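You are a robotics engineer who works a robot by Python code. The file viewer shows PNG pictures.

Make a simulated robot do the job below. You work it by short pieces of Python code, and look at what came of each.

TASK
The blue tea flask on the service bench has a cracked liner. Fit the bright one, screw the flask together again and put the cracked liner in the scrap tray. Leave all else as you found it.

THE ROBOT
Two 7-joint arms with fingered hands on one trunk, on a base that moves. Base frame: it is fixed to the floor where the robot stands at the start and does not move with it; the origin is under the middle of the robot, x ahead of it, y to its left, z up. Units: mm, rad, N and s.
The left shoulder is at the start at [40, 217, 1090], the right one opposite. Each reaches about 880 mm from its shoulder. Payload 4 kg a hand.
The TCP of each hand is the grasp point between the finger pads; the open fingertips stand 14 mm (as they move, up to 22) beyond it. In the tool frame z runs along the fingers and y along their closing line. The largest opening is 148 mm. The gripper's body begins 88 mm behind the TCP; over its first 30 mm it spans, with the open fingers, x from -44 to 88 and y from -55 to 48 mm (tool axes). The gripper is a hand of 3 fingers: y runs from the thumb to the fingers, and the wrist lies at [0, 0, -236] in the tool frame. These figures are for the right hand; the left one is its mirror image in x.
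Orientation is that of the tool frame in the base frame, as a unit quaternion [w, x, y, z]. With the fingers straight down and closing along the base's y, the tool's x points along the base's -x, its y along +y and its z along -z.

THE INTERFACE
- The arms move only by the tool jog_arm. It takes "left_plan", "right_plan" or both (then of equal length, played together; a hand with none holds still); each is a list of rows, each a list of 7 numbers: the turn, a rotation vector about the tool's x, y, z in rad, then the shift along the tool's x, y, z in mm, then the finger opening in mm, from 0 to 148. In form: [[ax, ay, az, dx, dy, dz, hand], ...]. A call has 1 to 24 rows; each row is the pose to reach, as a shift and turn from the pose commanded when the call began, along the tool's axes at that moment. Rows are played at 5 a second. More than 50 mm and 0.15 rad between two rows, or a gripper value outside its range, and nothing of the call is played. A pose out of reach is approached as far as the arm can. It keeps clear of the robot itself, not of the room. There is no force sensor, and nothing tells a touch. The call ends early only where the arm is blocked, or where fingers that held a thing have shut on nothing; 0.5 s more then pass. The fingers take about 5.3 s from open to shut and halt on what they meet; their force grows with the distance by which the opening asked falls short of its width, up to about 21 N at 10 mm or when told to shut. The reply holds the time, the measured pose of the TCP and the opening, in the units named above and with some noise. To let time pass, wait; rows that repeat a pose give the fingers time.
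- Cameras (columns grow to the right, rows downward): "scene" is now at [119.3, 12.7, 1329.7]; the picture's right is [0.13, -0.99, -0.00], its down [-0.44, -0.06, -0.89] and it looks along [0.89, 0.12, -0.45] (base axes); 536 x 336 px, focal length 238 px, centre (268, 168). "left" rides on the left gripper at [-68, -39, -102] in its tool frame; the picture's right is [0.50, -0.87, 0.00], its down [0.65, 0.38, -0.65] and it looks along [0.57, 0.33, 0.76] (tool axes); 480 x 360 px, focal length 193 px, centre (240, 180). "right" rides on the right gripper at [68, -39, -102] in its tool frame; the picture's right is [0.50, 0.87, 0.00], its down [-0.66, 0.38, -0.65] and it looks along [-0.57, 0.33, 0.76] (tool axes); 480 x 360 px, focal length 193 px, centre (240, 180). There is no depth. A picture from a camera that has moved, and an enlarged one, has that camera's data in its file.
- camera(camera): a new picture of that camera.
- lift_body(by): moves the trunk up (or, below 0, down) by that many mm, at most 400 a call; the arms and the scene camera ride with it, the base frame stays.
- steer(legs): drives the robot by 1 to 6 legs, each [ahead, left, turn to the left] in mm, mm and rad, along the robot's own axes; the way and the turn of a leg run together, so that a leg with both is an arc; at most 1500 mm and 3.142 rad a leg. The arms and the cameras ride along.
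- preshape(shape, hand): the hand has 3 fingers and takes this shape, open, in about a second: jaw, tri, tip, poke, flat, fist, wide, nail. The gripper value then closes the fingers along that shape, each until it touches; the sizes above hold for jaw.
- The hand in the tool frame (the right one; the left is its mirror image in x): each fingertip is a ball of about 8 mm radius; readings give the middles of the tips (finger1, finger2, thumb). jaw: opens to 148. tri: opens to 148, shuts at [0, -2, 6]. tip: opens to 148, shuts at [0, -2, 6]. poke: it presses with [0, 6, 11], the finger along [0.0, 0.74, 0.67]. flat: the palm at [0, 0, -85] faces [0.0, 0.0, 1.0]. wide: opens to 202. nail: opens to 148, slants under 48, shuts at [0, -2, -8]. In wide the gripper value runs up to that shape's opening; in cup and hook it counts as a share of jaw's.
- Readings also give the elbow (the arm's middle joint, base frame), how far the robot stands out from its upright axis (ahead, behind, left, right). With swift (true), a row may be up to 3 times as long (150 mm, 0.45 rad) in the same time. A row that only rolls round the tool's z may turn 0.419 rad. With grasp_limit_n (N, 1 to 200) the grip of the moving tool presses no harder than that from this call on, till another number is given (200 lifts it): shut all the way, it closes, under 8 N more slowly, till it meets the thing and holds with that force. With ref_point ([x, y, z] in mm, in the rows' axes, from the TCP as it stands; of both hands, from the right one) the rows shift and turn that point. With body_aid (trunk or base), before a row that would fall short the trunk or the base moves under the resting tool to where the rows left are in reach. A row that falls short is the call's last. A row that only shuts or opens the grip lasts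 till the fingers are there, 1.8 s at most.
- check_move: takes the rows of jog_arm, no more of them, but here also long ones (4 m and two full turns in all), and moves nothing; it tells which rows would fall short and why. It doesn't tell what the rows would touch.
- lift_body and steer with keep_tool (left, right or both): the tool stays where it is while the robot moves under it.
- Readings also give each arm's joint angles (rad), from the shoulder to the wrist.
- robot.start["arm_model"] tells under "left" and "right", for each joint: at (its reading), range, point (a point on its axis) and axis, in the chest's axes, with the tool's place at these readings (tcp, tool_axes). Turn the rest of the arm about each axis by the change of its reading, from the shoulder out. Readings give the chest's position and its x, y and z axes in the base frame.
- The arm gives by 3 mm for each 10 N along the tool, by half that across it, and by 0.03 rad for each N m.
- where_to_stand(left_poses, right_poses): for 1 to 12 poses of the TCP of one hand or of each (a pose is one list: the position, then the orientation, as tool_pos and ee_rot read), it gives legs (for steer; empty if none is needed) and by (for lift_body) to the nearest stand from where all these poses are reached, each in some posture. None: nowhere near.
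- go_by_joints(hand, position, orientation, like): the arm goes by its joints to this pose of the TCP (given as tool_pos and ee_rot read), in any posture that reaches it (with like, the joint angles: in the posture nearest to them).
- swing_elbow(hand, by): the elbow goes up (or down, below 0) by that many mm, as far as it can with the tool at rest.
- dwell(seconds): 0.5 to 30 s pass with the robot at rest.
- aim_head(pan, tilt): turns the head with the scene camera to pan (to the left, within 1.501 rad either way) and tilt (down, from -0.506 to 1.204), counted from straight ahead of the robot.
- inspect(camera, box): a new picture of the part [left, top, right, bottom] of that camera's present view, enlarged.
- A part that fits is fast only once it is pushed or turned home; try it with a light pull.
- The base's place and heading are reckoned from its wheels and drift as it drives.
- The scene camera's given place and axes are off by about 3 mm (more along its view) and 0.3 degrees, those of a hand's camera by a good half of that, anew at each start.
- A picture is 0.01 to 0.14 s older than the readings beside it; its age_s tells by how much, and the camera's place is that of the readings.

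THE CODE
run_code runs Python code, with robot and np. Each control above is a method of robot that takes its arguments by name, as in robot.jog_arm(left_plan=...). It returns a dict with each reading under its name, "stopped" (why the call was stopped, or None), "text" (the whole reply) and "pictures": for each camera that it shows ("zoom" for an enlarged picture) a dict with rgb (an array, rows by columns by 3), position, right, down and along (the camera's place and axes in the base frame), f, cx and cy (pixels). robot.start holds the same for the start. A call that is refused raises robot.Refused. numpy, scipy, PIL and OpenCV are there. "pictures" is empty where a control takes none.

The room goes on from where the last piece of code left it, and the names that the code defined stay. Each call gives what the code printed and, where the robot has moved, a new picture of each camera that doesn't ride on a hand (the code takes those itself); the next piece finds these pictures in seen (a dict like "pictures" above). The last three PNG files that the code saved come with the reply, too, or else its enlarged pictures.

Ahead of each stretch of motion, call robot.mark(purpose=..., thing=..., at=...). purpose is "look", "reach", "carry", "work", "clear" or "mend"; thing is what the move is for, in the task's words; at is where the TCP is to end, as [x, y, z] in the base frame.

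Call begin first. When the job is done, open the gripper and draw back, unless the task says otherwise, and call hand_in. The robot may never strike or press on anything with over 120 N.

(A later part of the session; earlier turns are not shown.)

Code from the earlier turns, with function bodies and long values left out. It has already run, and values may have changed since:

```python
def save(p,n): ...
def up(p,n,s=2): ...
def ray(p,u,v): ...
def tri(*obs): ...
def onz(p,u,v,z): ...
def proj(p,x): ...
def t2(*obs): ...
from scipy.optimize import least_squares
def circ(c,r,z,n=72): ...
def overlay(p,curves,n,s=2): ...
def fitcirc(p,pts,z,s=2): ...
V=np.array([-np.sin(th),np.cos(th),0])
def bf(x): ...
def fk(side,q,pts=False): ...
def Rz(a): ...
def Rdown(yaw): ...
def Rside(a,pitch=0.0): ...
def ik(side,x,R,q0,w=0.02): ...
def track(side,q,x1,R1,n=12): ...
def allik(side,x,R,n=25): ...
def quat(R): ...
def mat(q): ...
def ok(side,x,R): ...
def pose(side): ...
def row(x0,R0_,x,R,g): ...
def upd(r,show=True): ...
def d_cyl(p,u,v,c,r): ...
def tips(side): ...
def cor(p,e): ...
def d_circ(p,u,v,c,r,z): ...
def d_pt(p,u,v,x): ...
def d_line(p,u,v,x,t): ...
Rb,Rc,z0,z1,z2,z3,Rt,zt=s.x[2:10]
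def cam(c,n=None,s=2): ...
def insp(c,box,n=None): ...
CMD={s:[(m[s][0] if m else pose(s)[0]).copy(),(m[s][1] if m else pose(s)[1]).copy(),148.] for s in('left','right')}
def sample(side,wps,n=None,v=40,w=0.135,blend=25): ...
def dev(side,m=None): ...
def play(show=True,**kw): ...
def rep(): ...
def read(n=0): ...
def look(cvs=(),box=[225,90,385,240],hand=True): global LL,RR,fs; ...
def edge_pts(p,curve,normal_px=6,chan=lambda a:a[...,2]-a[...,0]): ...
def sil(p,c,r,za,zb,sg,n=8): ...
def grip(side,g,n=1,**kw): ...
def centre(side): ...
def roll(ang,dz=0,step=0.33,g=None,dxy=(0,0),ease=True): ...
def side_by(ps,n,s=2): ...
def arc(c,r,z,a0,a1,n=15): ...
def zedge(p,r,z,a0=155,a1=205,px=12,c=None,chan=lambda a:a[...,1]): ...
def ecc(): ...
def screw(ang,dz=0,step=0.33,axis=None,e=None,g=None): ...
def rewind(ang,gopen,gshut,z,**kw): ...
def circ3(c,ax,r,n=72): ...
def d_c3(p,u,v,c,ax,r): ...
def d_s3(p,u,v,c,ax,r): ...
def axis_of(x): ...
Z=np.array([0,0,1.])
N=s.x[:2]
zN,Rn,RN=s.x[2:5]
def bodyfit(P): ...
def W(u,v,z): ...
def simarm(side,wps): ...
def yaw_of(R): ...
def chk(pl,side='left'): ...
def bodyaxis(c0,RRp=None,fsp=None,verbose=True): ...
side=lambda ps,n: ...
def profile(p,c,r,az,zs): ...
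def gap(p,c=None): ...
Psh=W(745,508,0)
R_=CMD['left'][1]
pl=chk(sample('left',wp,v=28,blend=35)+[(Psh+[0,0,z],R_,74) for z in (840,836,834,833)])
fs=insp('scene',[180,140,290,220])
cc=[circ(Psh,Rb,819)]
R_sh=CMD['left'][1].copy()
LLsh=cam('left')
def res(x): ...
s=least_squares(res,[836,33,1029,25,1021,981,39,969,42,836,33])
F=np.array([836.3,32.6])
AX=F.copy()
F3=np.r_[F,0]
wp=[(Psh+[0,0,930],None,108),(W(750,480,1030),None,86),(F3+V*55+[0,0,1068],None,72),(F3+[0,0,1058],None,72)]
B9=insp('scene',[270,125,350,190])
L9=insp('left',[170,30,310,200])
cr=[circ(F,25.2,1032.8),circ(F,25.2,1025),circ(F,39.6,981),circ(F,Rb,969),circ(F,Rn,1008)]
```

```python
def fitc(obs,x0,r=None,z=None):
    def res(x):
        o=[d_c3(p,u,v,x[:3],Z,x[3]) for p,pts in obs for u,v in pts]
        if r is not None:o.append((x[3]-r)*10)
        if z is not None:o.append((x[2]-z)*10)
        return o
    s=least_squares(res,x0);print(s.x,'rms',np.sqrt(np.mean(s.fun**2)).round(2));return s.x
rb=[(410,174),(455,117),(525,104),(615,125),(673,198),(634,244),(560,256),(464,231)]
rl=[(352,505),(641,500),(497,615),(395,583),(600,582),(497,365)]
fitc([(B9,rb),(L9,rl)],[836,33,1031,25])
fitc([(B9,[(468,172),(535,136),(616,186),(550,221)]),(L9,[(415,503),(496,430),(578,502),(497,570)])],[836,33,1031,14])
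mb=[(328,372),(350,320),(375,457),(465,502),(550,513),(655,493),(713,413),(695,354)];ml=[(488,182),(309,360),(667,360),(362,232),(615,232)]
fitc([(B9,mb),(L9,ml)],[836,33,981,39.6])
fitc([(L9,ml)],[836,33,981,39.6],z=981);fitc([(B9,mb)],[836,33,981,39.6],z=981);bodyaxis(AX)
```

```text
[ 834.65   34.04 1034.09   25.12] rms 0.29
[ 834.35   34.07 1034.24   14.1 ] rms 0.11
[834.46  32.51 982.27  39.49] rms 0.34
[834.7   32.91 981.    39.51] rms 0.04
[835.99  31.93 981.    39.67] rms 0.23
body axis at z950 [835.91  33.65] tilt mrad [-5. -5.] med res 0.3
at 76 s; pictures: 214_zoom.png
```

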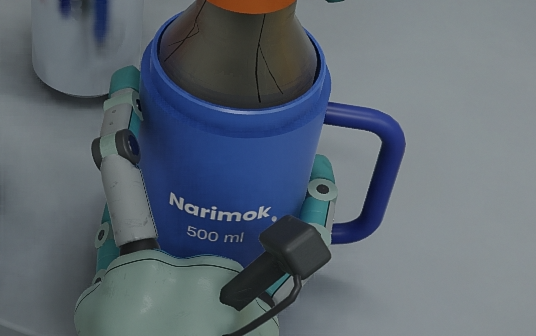

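```python
F=np.array([835.4,33.1]);AX=F.copy();F3=np.r_[F,0]
play(left=sample('left',[(F3+[0,0,1019],None,66)],v=14),show=False)
grip('left',28,2,grasp_limit_n=16)
print(centre('left'),ecc())
B9=insp('scene',[270,125,350,190],'a.png');L10=insp('left',[170,60,310,230],'b.png')
```

```text
left t 78.7 cmd [ 835.4   33.1 1019. ] dev [-0.5  0.2  0.1] rot(mrad) [ 4. -2. -0.] open 41.9 rho [26.19 27.5  27.9 ] tz [5.3 6.2 5. ] q [1.991, 0.466, -1.665, 1.635, -1.869, 2.018, 2.644]
right t 78.7 cmd [838.74  53.47 896.  ] dev [ 1.76  1.03 -0.2 ] rot(mrad) [-3.  0.  1.] open 117.3 rho [71.89 53.53 60.5 ] tz [7.1 9.4 6.7] q [1.145, 0.019, -1.861, 2.005, 1.873, 2.182, 0.346]
(array([835.48,  34.18]), 27.182371583254906) [ 0.74 -0.72  0.  ]
at 79 s; pictures: scene, a.png, b.png
```

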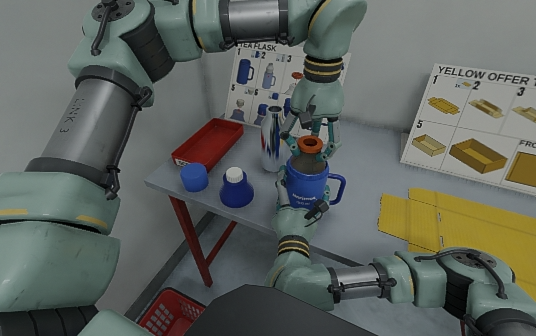

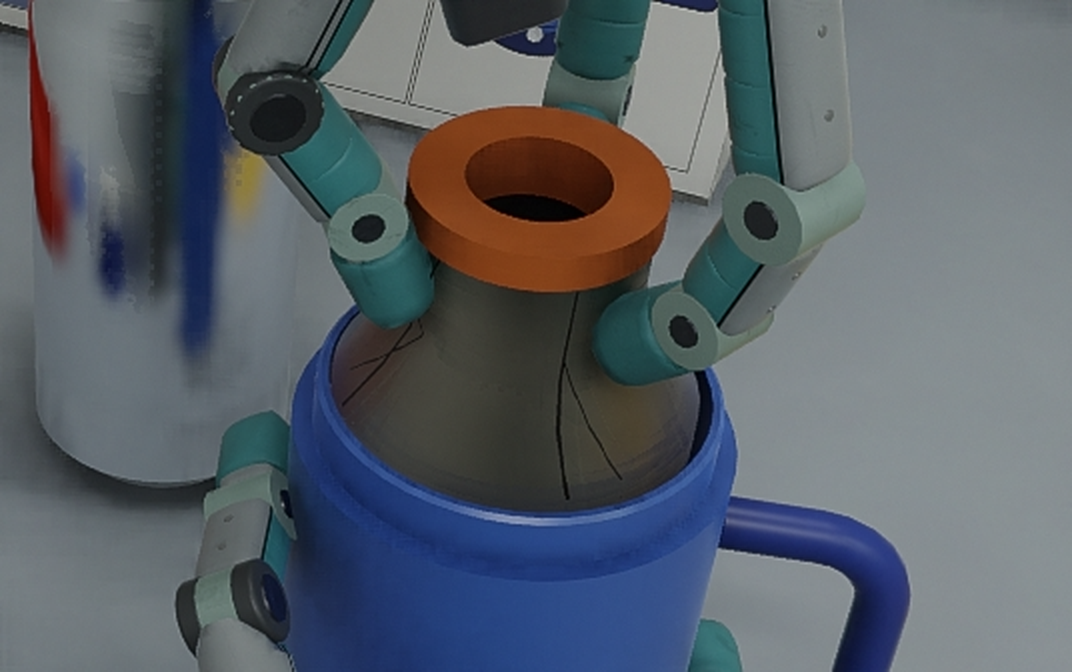

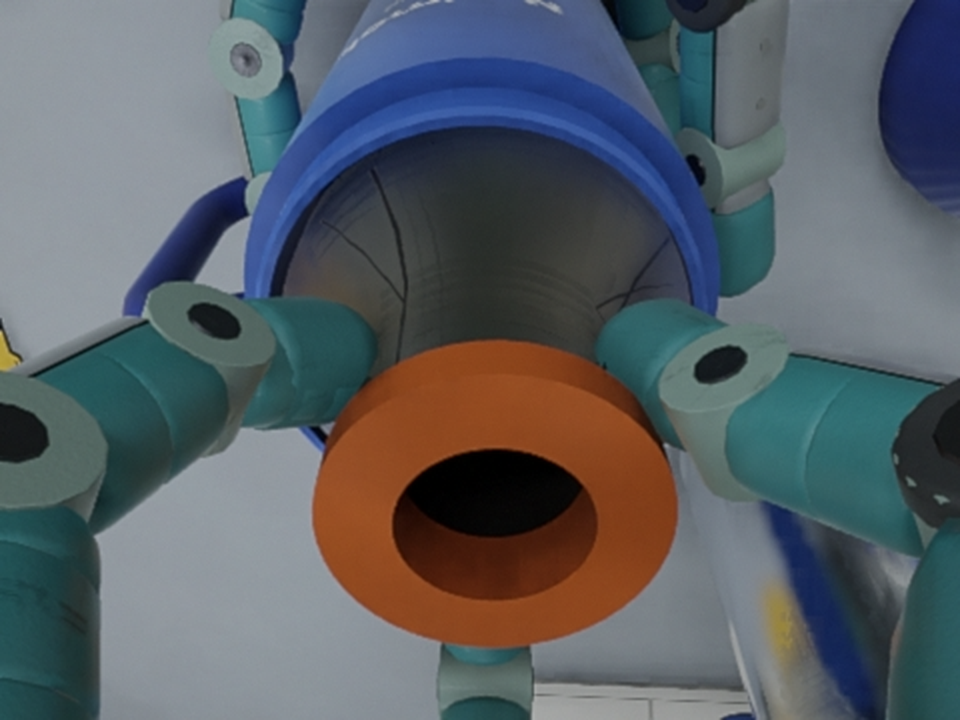

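```python
Pold=W(862,570,0)
robot.mark(purpose='carry',thing='cracked liner',at=[float(Pold[0]),float(Pold[1]),1010.])
x=CMD['left'][0].copy();R_=CMD['left'][1]
play(left=[(x+[0,-0.8*min(d/8,1),d],R_,28) for d in (2,5,10,17,25,30)])
B9=insp('scene',[260,110,370,200],'a.png');L11=insp('left',[170,60,310,230]);side([L10,L11],'b.png')
```

```text
left t 80.5 cmd [ 835.4   32.3 1049. ] dev [-1.   0.7  0.2] rot(mrad) [ 2. -2.  2.] open 41.5 rho [26.19 27.5  27.9 ] tz [5.3 6.2 5. ] q [2.049, 0.45, -1.669, 1.583, -1.847, 2.07, 2.587]
right t 80.5 cmd [838.74  53.47 896.  ] dev [ 1.86  1.03 -0.3 ] rot(mrad) [-5. -2.  2.] open 117.5 rho [73.77 53.9  61.1 ] tz [5.4 9.4 6.8] q [1.145, 0.019, -1.861, 2.005, 1.874, 2.182, 0.347]
at 80 s; pictures: scene, a.png, b.png
```

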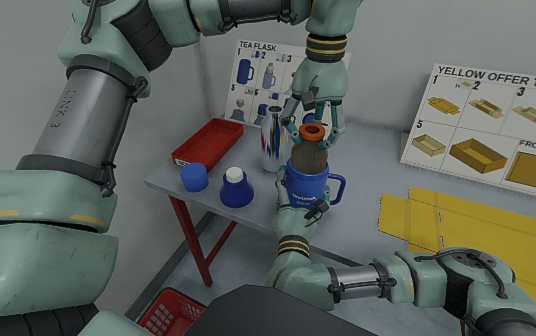

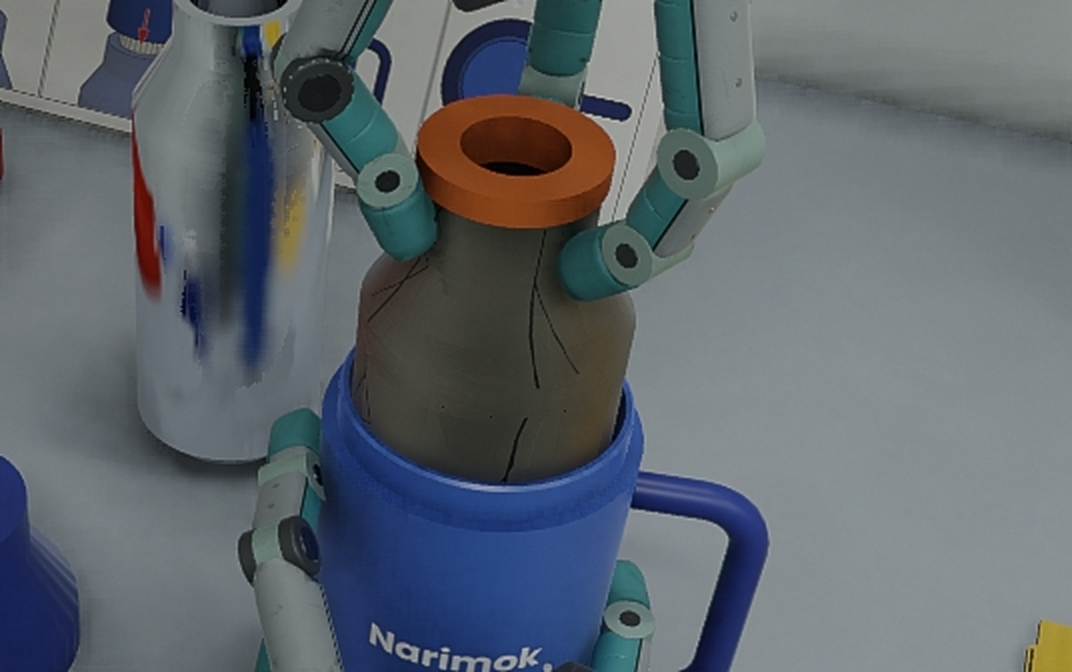

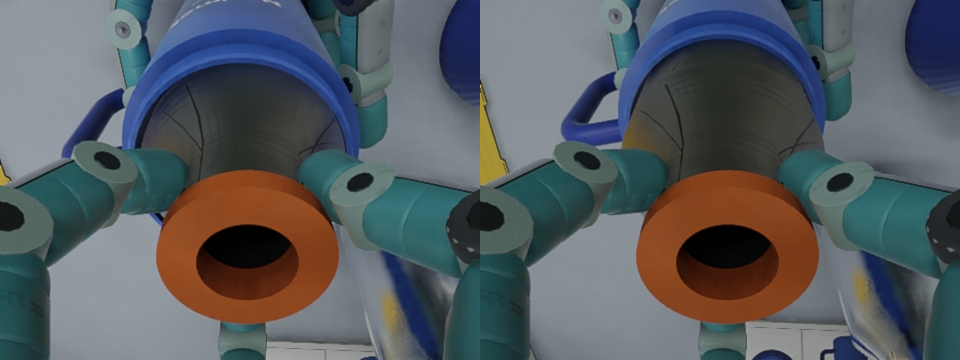

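```python
play(left=chk(sample('left',[([835.6,31.5,1075],None,None),([835.6,31.5,1186],None,None)],v=18)))
B10=insp('scene',[220,50,420,200],'a.png');L11=insp('left',[170,60,310,230]);side([L10,L11],'b.png')
simarm('left',[(W(770,470,1186),R_),(W(800,560,1130),R_),(Pold+[0,0,1060],R_),(Pold+[0,0,1010],R_),(np.r_[N,1010],R_),(np.r_[N,1080],R_),(W(850,420,1186),R_)])
```

```text
left t 82.9 cmd [ 835.6   31.5 1186. ] dev [-2.3 -2.9  0.5] rot(mrad) [ 2. -2. -0.] open 41.5 rho [26.19 27.5  27.9 ] tz [5.3 6.2 5. ] q [2.325, 0.307, -1.794, 1.196, -1.785, 2.347, 2.18]
right t 82.9 cmd [838.74  53.47 896.  ] dev [ 0.66  0.43 -0.6 ] rot(mrad) [-3. -1.  0.] open 117.2 rho [72.13 53.9  60.2 ] tz [5.2 9.4 7. ] q [1.145, 0.019, -1.861, 2.005, 1.874, 2.182, 0.347]
[ 2.41  0.55 -1.98  1.23 -1.84  2.4   1.87] 0.0 elbow (547, 604) 1321.0 j5 (625, 577) 1365.0 wrist (770, 470) 1422.0
[ 2.33  0.68 -2.05  1.19 -1.9   2.3   1.74] 0.0 elbow (548, 647) 1283.0 j5 (633, 636) 1319.0 wrist (800, 560) 1366.0
[ 2.12  0.62 -2.02  0.99 -1.89  2.15  1.71] 0.0 elbow (594, 626) 1240.0 j5 (684, 626) 1266.0 wrist (862, 570) 1296.0
[ 2.04  0.68 -1.96  1.11 -1.89  2.03  1.84] 0.0 elbow (595, 644) 1212.0 j5 (687, 639) 1230.0 wrist (862, 570) 1246.0
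[ 1.98  0.44 -1.9   0.98 -1.87  2.03  1.96] 0.0 elbow (638, 569) 1212.0 j5 (729, 552) 1230.0 wrist (895, 464) 1246.0
[ 2.08  0.35 -1.99  0.77 -1.86  2.2   1.74] 0.0 elbow (633, 536) 1248.0 j5 (722, 530) 1279.0 wrist (895, 464) 1316.0
[ 2.28  0.23 -2.1   0.67 -1.85  2.47  1.57] 0.0 elbow (604, 493) 1310.0 j5 (685, 486) 1358.0 wrist (850, 420) 1422.0
at 83 s; pictures: scene, a.png, b.png
```

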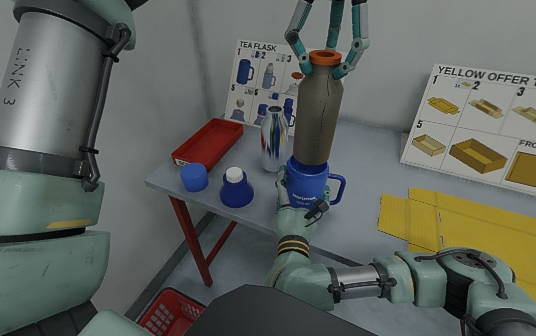

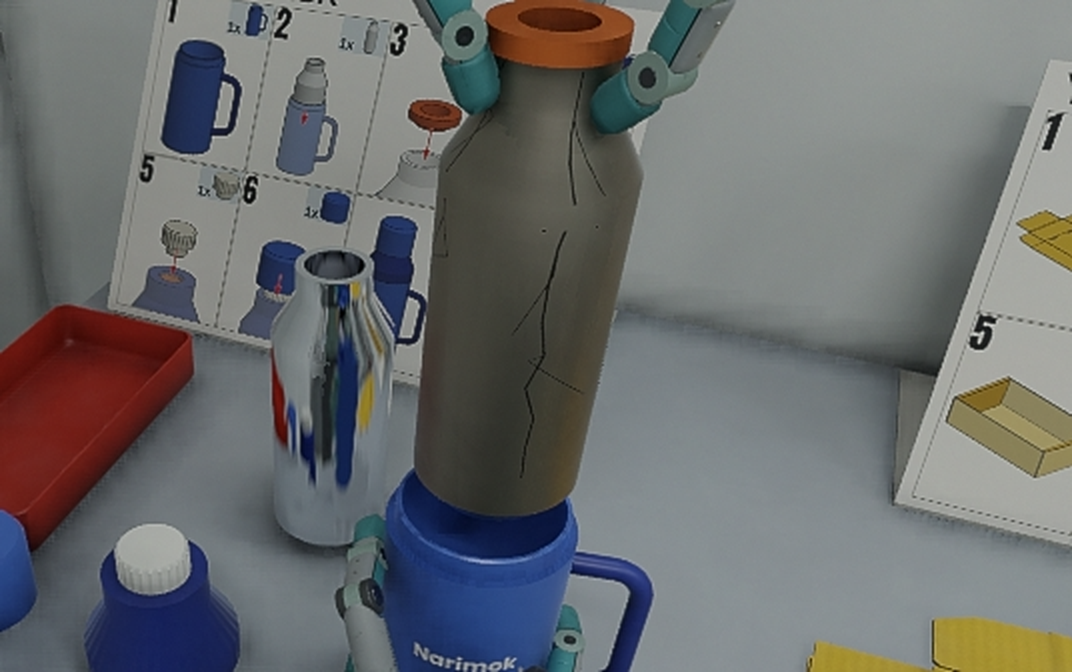

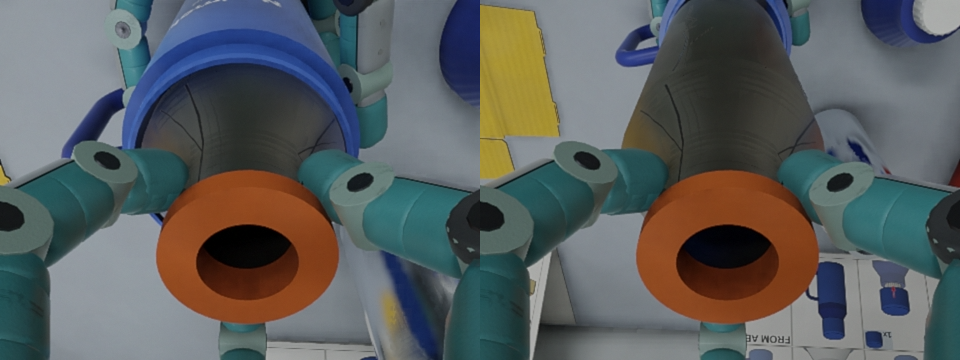

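```python
wp=[(W(778,450,1186),None,None),(W(810,550,1150),None,None),(Pold+[0,0,1110],None,None),(Pold+[0,0,1024],None,None)]
pl=chk(sample('left',wp,v=26,blend=30)+[(Pold+[0,0,z],R_,28) for z in (1018,1013.5,1011,1009.5)])
play(left=pl)
fs=insp('scene',[180,90,370,220]);overlay(fs,[circ(Pold,RN,833),circ(Pold,25.2,1024.7)],'a.png');L12=insp('left',[170,60,310,230]);side([L11,L12],'b.png')
B11=insp('scene',[275,140,350,192],'c.png')
```

```text
left t 87.6 cmd [1009.79  219.71 1009.5 ] dev [-1.09  0.29  1.2 ] rot(mrad) [ 4. -4. -0.] open 41.5 rho [27.17 26.89 27.9 ] tz [5.  4.8 5. ] q [2.04, 0.679, -1.963, 1.115, -1.892, 2.025, 1.857]
right t 87.6 cmd [838.74  53.47 896.  ] dev [ 0.56  0.53 -0.7 ] rot(mrad) [-5. -0. -1.] open 118.4 rho [72.03 53.65 60.2 ] tz [6.6 9.8 7. ] q [1.145, 0.021, -1.861, 2.009, 1.873, 2.183, 0.346]
at 88 s; pictures: scene, a.png, b.png, c.png
```

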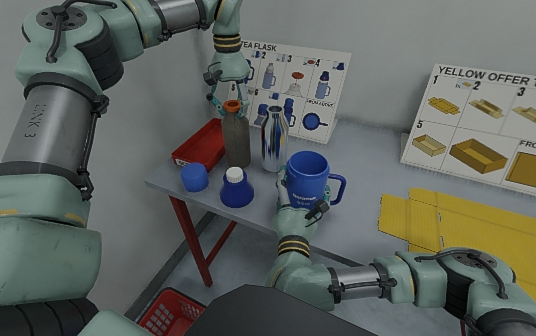

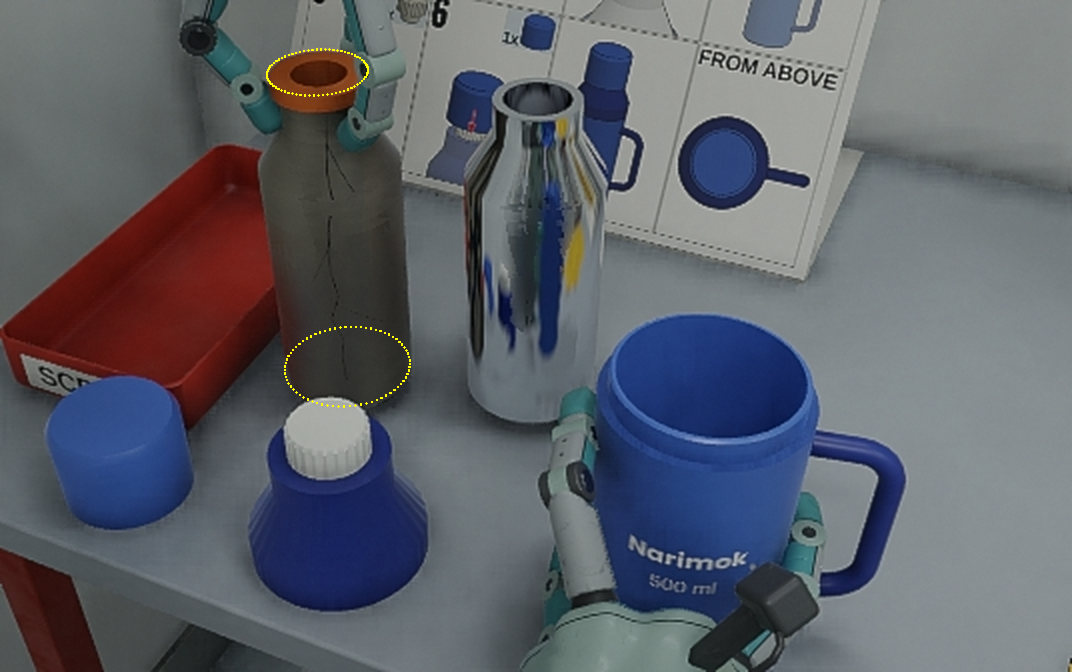

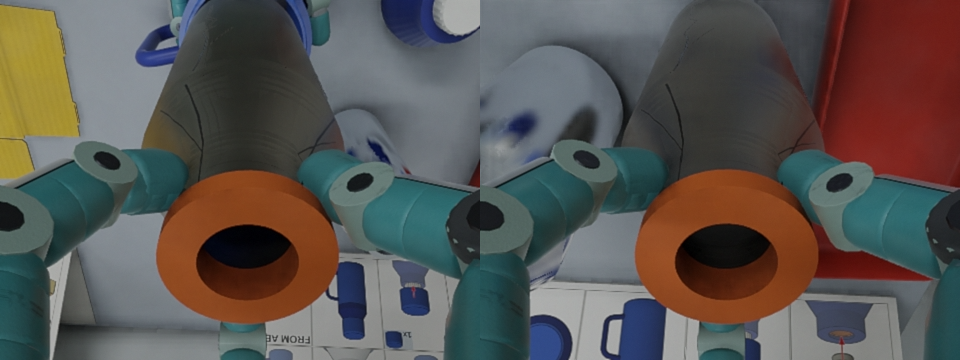

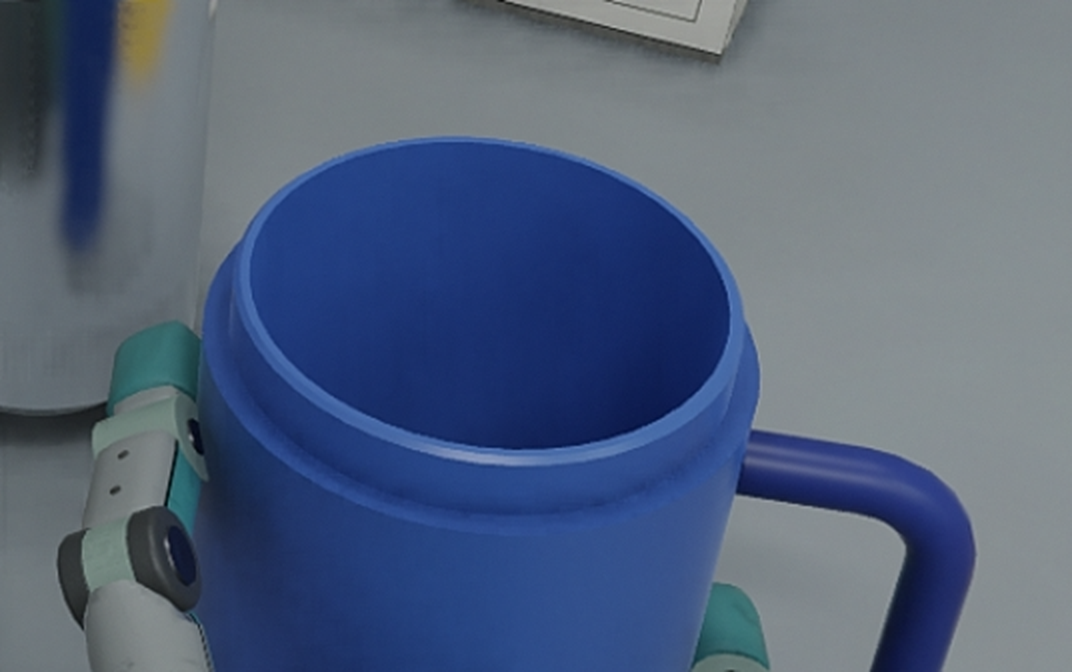

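```python
robot.mark(purpose='clear',thing='cracked liner',at=[float(Pold[0]),float(Pold[1]),1055.])
grip('left',70,2,show=False)
N3=np.r_[N,0]
robot.mark(purpose='reach',thing='bright liner',at=[float(N[0]),float(N[1]),1011.])
wp=[(Pold+[0,0,1060],None,70),(N3+[0,0,1060],None,70),(N3+[0,0,1042],None,70)]
play(left=chk(sample('left',wp,v=22,blend=15)))
B12=insp('scene',[235,92,325,148]);L13=insp('left',[170,30,310,200])
cn=[circ(N,Rn,zN),circ(N,17,zN),circ(N,RN,zN-46)]
overlay(B12,cn,'a.png');overlay(L13,cn,'b.png');LL=cam('left');overlay(LL,[circ(Pold,25.2,1024.7)],'c.png')
```

```text
left t 91.7 cmd [1002.    108.63 1042.  ] dev [-1.1   0.07  1.2 ] rot(mrad) [ 4. -2.  2.] open 69.1 rho [42.66 43.08 42.4 ] tz [6.  6.3 5.3] q [2.03, 0.412, -1.932, 0.913, -1.859, 2.093, 1.89]
right t 91.7 cmd [838.74  53.47 896.  ] dev [ 0.56  0.53 -0.7 ] rot(mrad) [-5. -0. -1.] open 117.1 rho [72.03 53.24 60.2 ] tz [6.6 8.8 7. ] q [1.145, 0.019, -1.861, 2.007, 1.873, 2.183, 0.346]
at 92 s; pictures: scene, a.png, b.png, c.png
```

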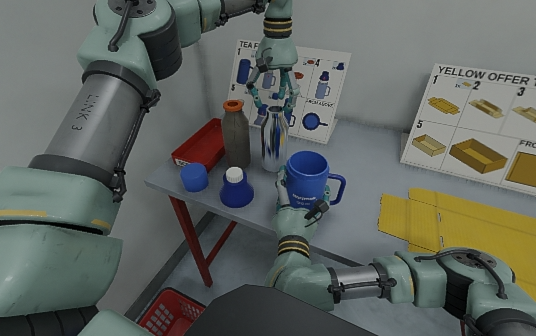

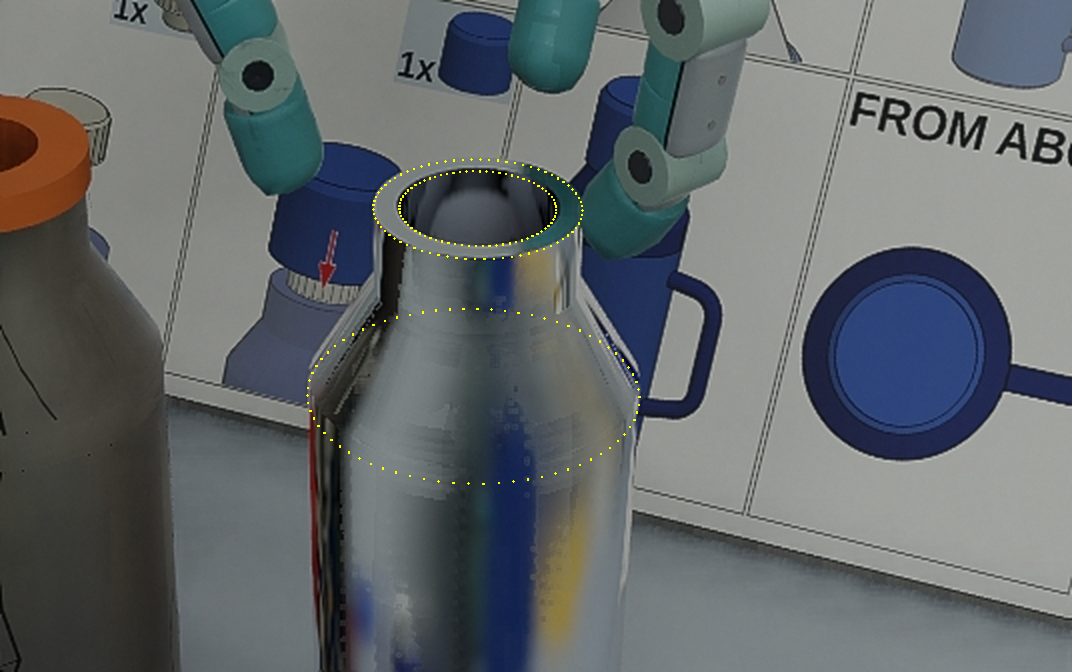

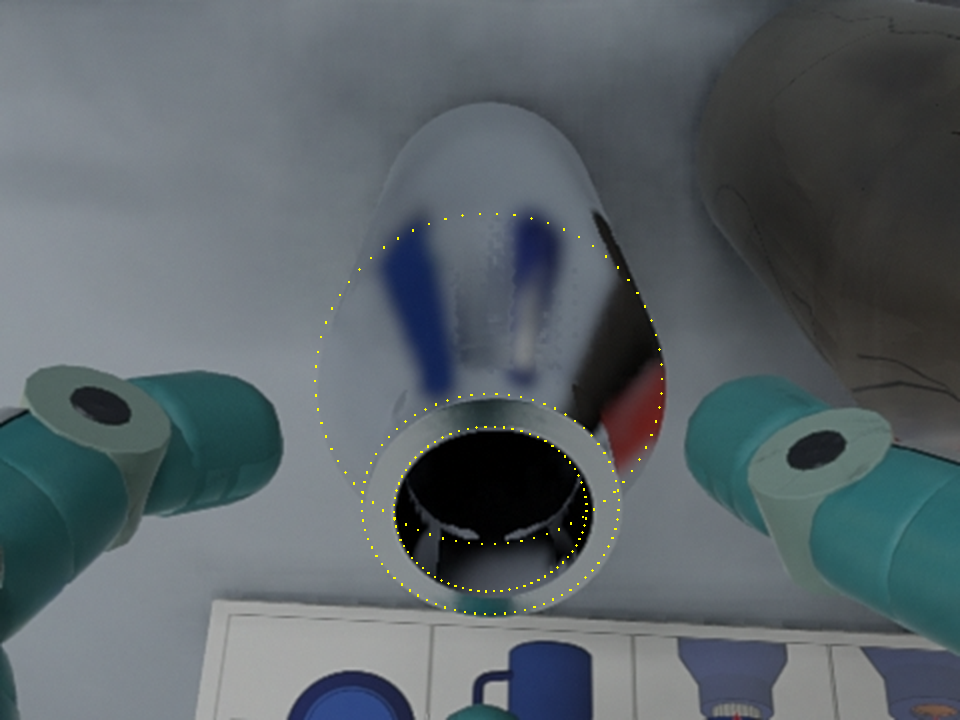

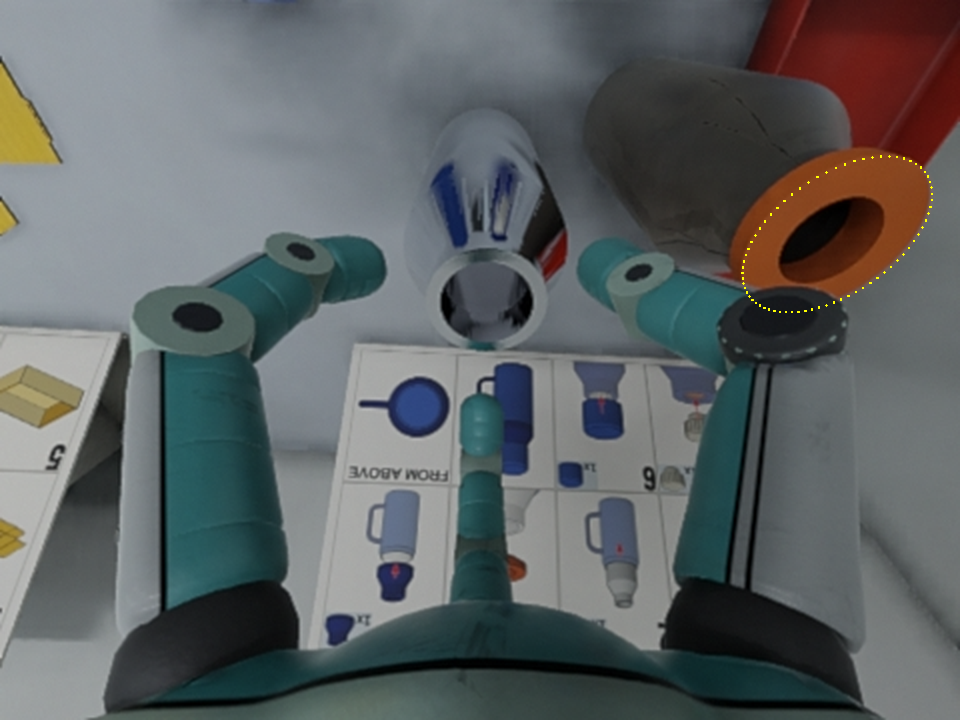

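```python
play(left=sample('left',[(N3+[1.2,0.4,1011],None,64)],v=14),show=False)
grip('left',28,2,grasp_limit_n=16)
print(centre('left'),ecc())
B12=insp('scene',[215,92,345,178]);overlay(B12,cn+[circ(N,RN,833)],'a.png');L14=insp('left',[170,30,310,230]);overlay(L14,cn+[circ(N,RN,833)],'b.png')
fitc([(B11,[(250,270),(310,175),(450,141),(600,170),(700,245),(730,320),(680,406),(530,449),(380,420),(285,350)])],[836,33,981,39.6],z=981.5);bodyaxis(AX)
```

```text
left t 95.7 cmd [1003.2   109.03 1011.  ] dev [0.2  0.17 1.4 ] rot(mrad) [ 4. -2. -0.] open 40.6 rho [26.94 28.2  27.2 ] tz [6.3 5.  4.4] q [1.977, 0.445, -1.906, 0.979, -1.866, 2.025, 1.965]
right t 95.7 cmd [838.74  53.47 896.  ] dev [ 0.76  0.43 -0.8 ] rot(mrad) [-5. -0. -1.] open 116.4 rho [72.03 53.24 60.8 ] tz [6.6 8.8 7.1] q [1.145, 0.019, -1.861, 2.007, 1.871, 2.185, 0.344]
(array([1004.17,  109.14]), 27.45072986551814) [0.72 0.23 0.  ]
[835.74  31.8  981.5   39.4 ] rms 0.35
body axis at z950 [835.68  33.3 ] tilt mrad [-4. -9.] med res 0.32
at 96 s; pictures: scene, a.png, b.png
```

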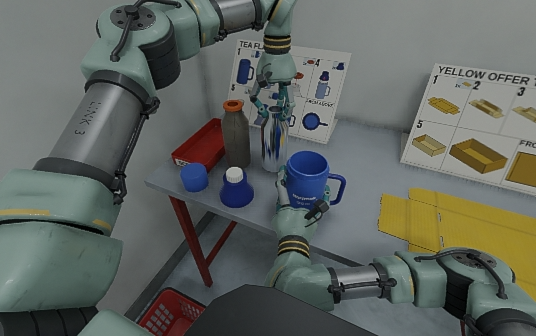

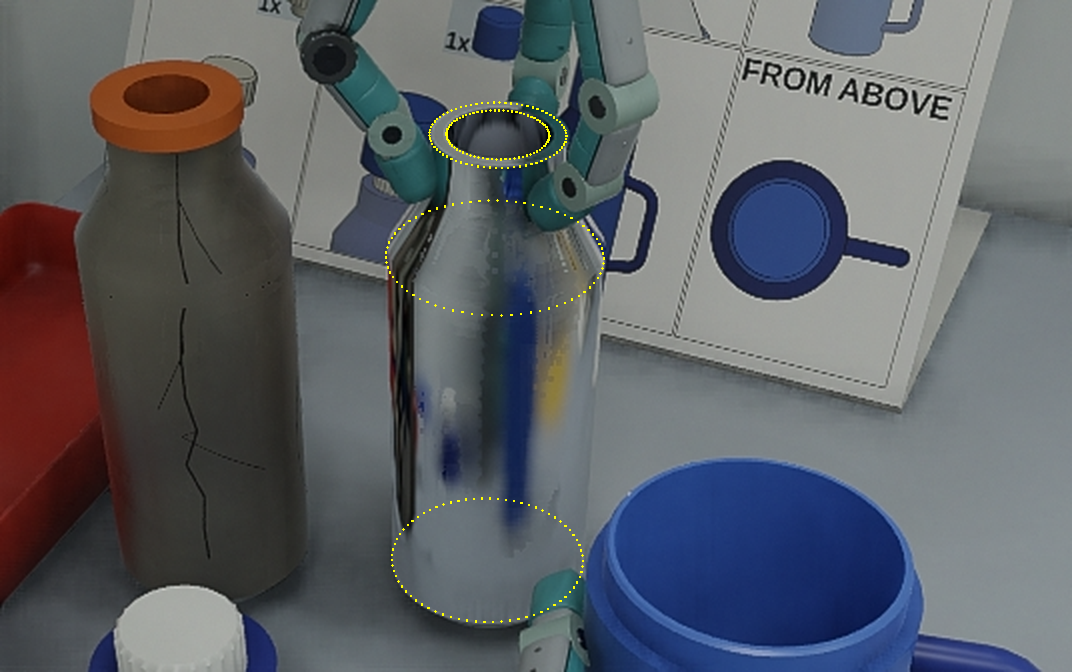

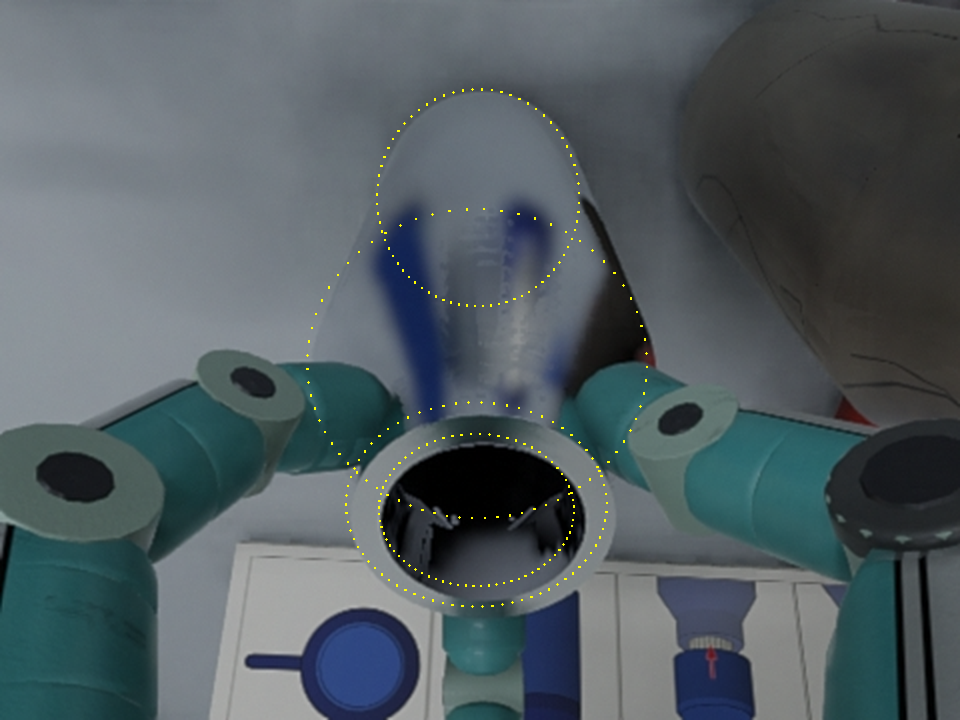

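```python
F=np.array([835.5,32.6]);AX=F.copy();F3=np.r_[F,0]
robot.mark(purpose='carry',thing='bright liner',at=[float(F[0]),float(F[1]),1020.])
x=CMD['left'][0].copy()
wp=[(x+[0,0,55],None,None),(W(848,414,1188),None,None),(F3+[1,1,1188],None,None),(F3+[1,1,1181],None,None)]
play(left=chk(sample('left',wp,v=24,blend=22)))
B13=insp('scene',[255,115,375,195]);L15=insp('left',[170,10,310,230])
cm=[circ(F,39.5,981.5),circ(F,RN,1181-190.5+12.5),circ(F,RN,1181-190.5+150),circ(F,Rn,1181-190.5+196.2)]
overlay(B13,cm,'a.png');overlay(L15,cm,'b.png');B14=insp('scene',[220,50,420,200]);overlay(B14,cm,'c.png')
```

```text
left t 100.0 cmd [ 836.5   33.6 1181. ] dev [-1.5 -0.6  0.9] rot(mrad) [ 4. -2. -0.] open 41.1 rho [27.94 28.2  27.2 ] tz [5.  5.  4.4] q [2.325, 0.318, -1.801, 1.213, -1.773, 2.328, 2.194]
right t 100.0 cmd [838.74  53.47 896.  ] dev [ 0.56  0.43 -0.7 ] rot(mrad) [-3. -1.  0.] open 116.5 rho [72.03 53.24 60.8 ] tz [6.6 8.8 7.1] q [1.145, 0.019, -1.861, 2.005, 1.873, 2.182, 0.347]
at 100 s; pictures: scene, a.png, b.png, c.png
```

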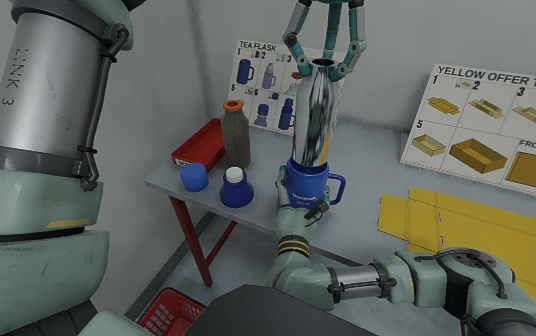

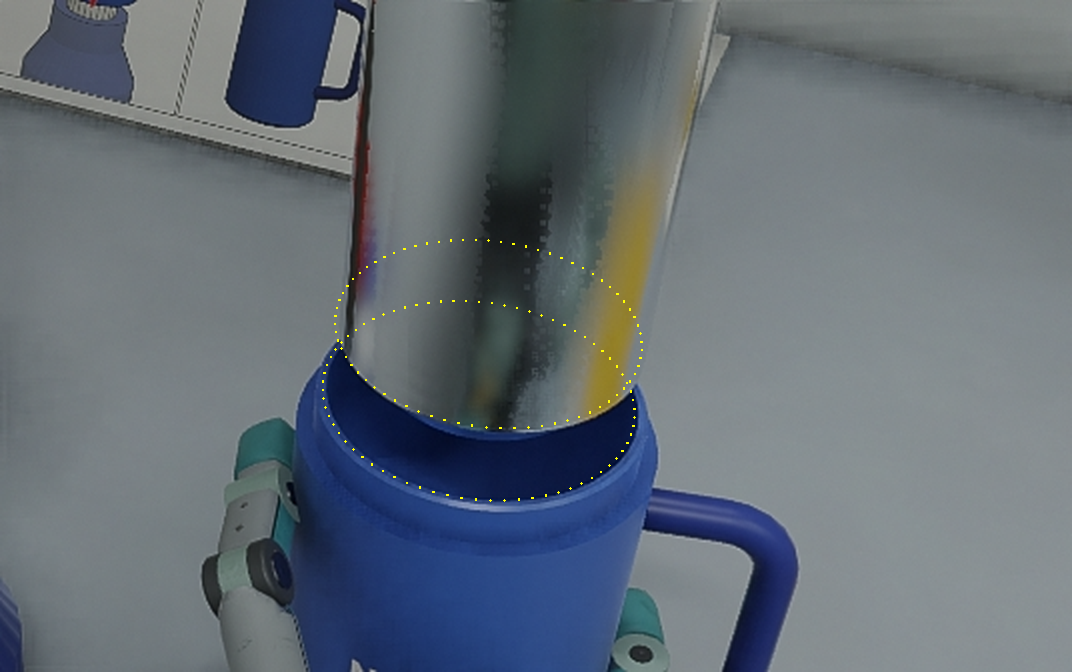

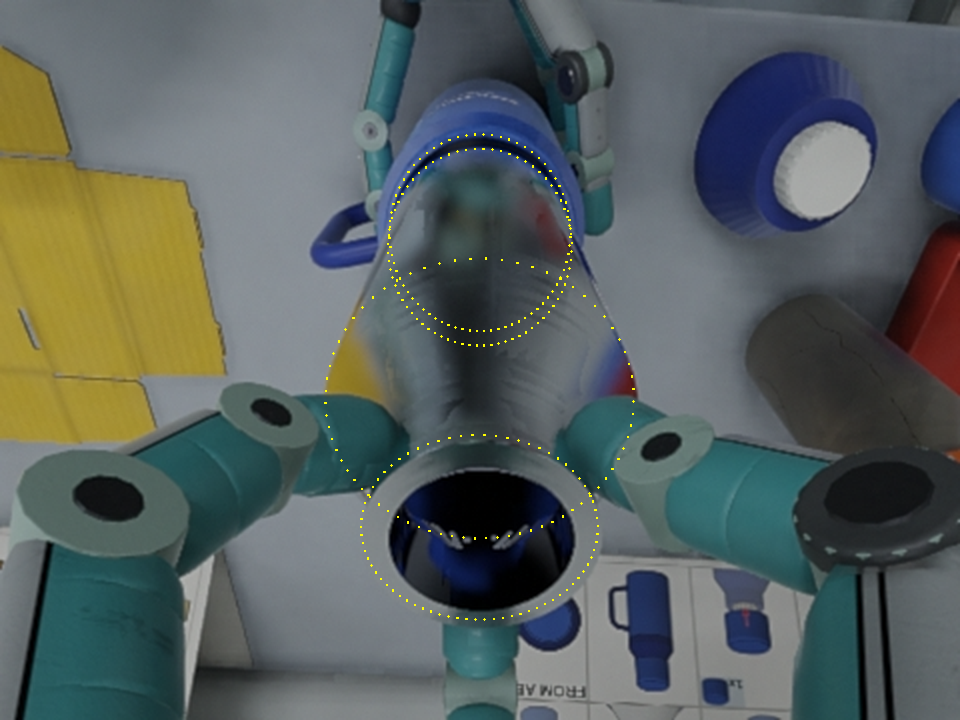

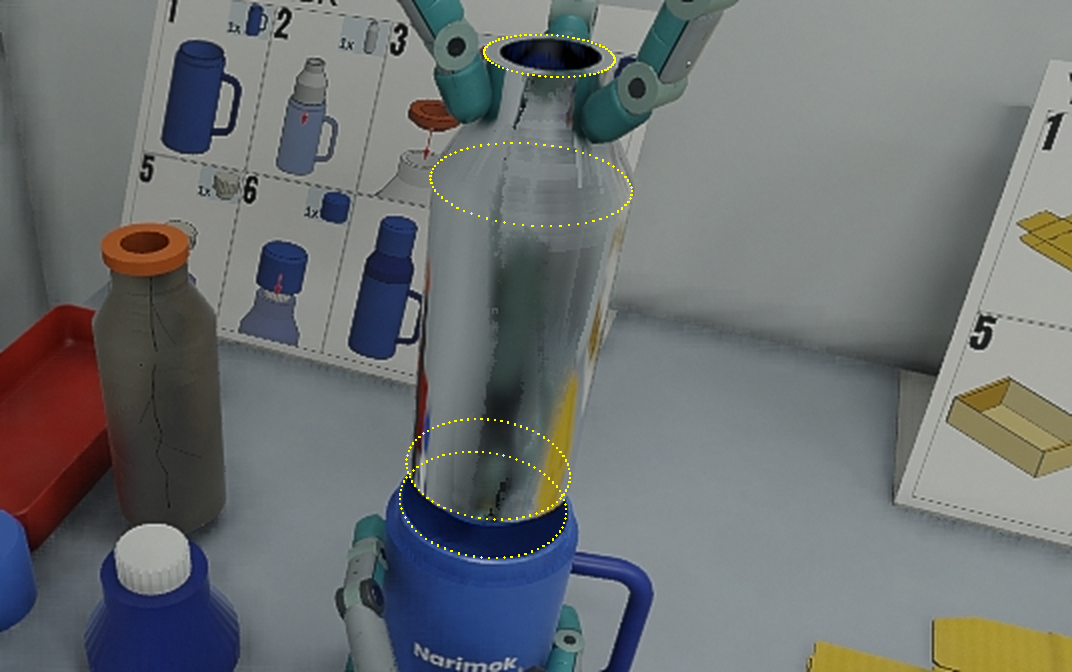

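```python
play(left=sample('left',[([836.3,34.0,1172],None,None),([836.0,33.5,1140],None,None)],v=9,blend=5))
d,w=dev('left');print(d)
assert abs(d[2])<2.2
play(left=sample('left',[([835.2,32.5,1028],None,None)],v=18))
B13=insp('scene',[255,115,375,195],'a.png');L16=insp('left',[170,10,310,230]);side([L15,L16],'b.png')
```

```text
left t 102.0 cmd [ 836.    33.5 1140. ] dev [-0.2 -0.3 -0.6] rot(mrad) [ 2. -4. -0.] open 41.1 rho [27.94 28.2  27.2 ] tz [5.  5.  4.4] q [2.241, 0.374, -1.744, 1.354, -1.78, 2.231, 2.346]
right t 102.0 cmd [838.74  53.47 896.  ] dev [ 0.56  0.43 -0.8 ] rot(mrad) [-5. -0. -1.] open 116.6 rho [72.03 53.24 60.8 ] tz [6.6 8.8 7.1] q [1.145, 0.019, -1.861, 2.007, 1.874, 2.183, 0.346]
[-0.2 -0.3 -0.6]
left t 104.4 cmd [ 835.2   32.5 1028. ] dev [-1.3 -1.3 -1.2] rot(mrad) [ 2. -4. -0.] open 41.1 rho [27.94 28.2  27.2 ] tz [5.  5.  4.4] q [2.018, 0.461, -1.682, 1.621, -1.845, 2.014, 2.635]
right t 104.4 cmd [838.74  53.47 896.  ] dev [ 0.56  0.53 -0.8 ] rot(mrad) [-5. -0. -1.] open 116.8 rho [72.03 53.32 60.8 ] tz [6.6 8.  7.1] q [1.145, 0.017, -1.861, 2.007, 1.873, 2.183, 0.346]
at 104 s; pictures: scene, a.png, b.png
```

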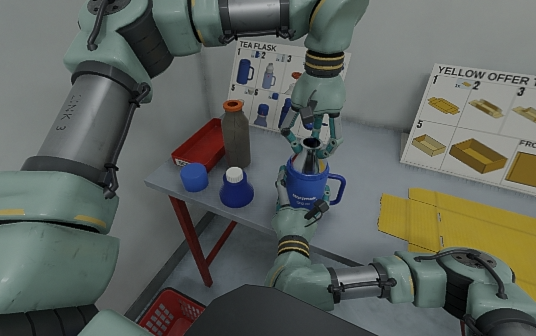

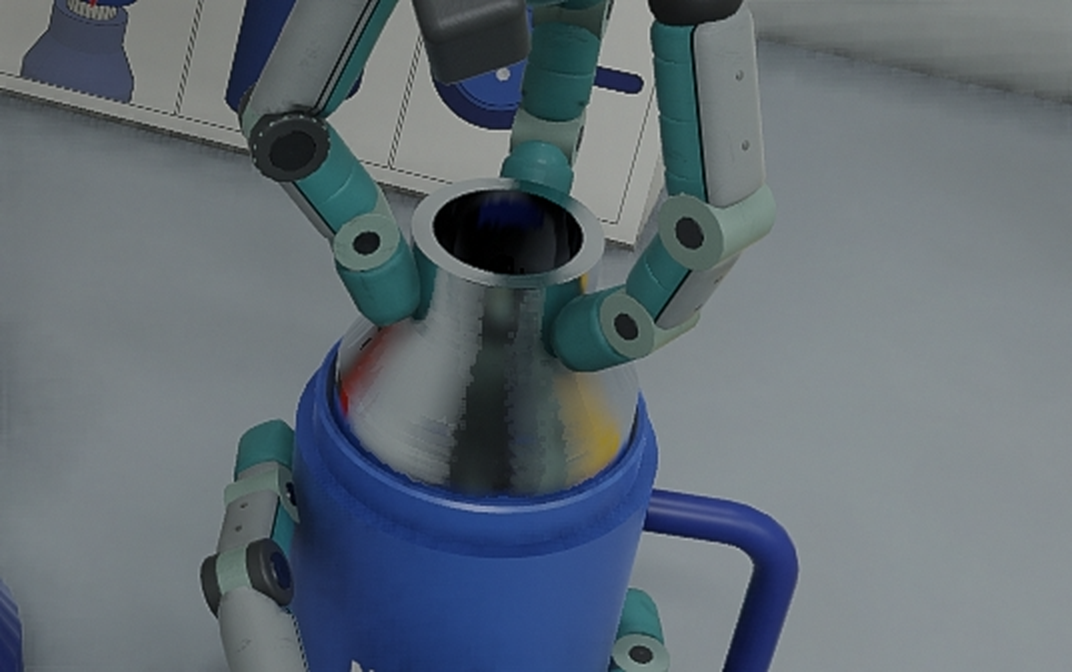

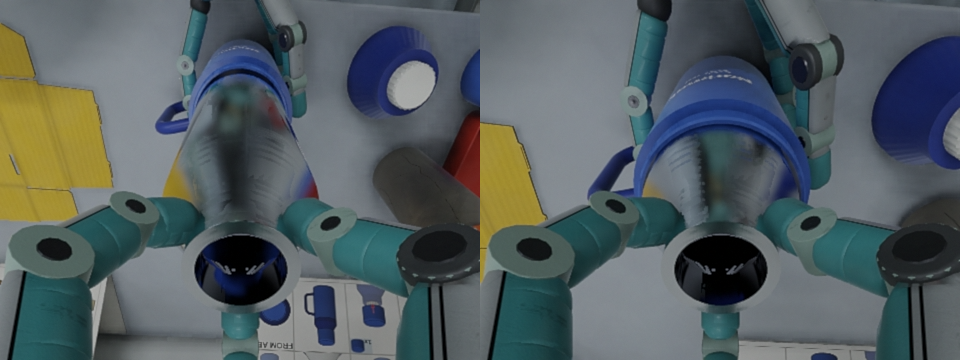

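```python
play(left=[(np.array([835.3,32.7,z]),R_,28) for z in (1025,1022.5,1020.5,1019)])
B13=insp('scene',[270,125,350,190]);cm=[circ(F,39.5,981.5),circ(F,Rn,1025.5),circ(F,17.5,1025.5)];overlay(B13,cm,'a.png');L17=insp('left',[170,10,310,230]);side([L16,L17],'b.png')
```

```text
left t 105.8 cmd [ 835.3   32.7 1019. ] dev [-0.3  0.2  0.4] rot(mrad) [ 4. -2.  2.] open 41.1 rho [27.94 28.2  27.2 ] tz [5.  5.  4.4] q [2.002, 0.464, -1.682, 1.634, -1.85, 2.0, 2.649]
right t 105.8 cmd [838.74  53.47 896.  ] dev [ 0.56  0.53 -0.8 ] rot(mrad) [-5. -0. -1.] open 117.5 rho [72.03 53.32 60.8 ] tz [6.6 8.  7.1] q [1.145, 0.017, -1.861, 2.007, 1.874, 2.183, 0.346]
at 106 s; pictures: scene, a.png, b.png
```

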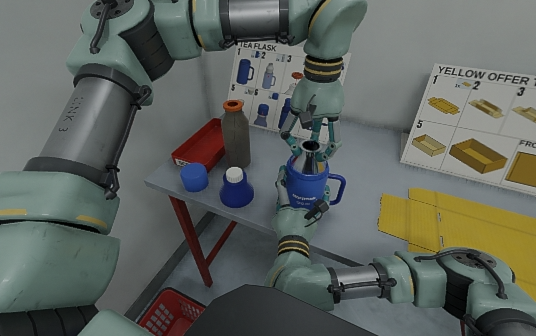

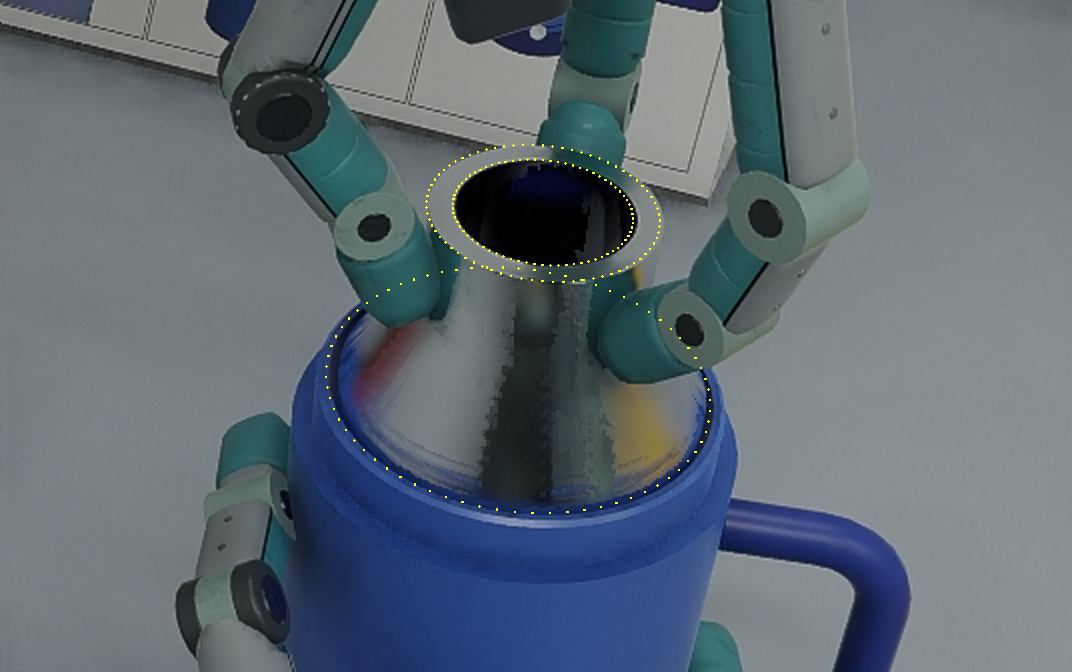

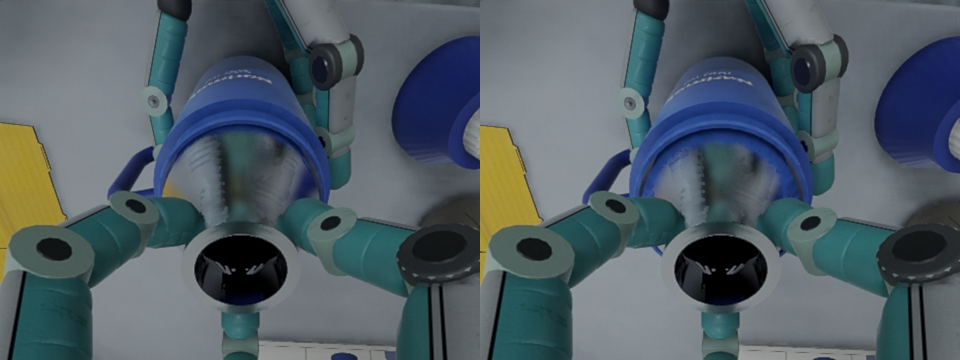

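```python
robot.mark(purpose='clear',thing='bright liner',at=[float(F[0]),float(F[1]),1060.])
grip('left',68,2,show=False)
Pr=Pold+np.array([0.5,0.8,0])
robot.mark(purpose='reach',thing='seal ring',at=[float(Pr[0]),float(Pr[1]),1026.])
wp=[(F3+[0,0,1068],None,68),(Pr+[0,0,1068],None,68),(Pr+[0,0,1048],None,68)]
play(left=chk(sample('left',wp,v=28,blend=18)))
B15=insp('scene',[195,80,285,136]);L18=insp('left',[170,30,310,200])
cn=[circ(Pr,25.2,1024.7),circ(Pr,14.1,1024.7),circ(Pr,25.2,1016.7)]
overlay(B15,cn,'a.png');overlay(L18,cn,'b.png');B13=insp('scene',[270,125,350,190]);overlay(B13,cm,'c.png')
```

```text
left t 111.0 cmd [1010.29  220.51 1048.  ] dev [0.01 1.19 0.4 ] rot(mrad) [ 4. -2. -0.] open 67.5 rho [41.37 41.3  42.2 ] tz [6.  6.4 6.2] q [2.103, 0.637, -1.993, 1.028, -1.899, 2.117, 1.754]
right t 111.0 cmd [838.74  53.47 896.  ] dev [ 0.56  0.53 -0.8 ] rot(mrad) [-3. -1.  0.] open 116.9 rho [72.03 54.63 60.8 ] tz [6.6 8.4 7.1] q [1.145, 0.019, -1.861, 2.007, 1.871, 2.183, 0.346]
at 111 s; pictures: scene, a.png, b.png, c.png
```

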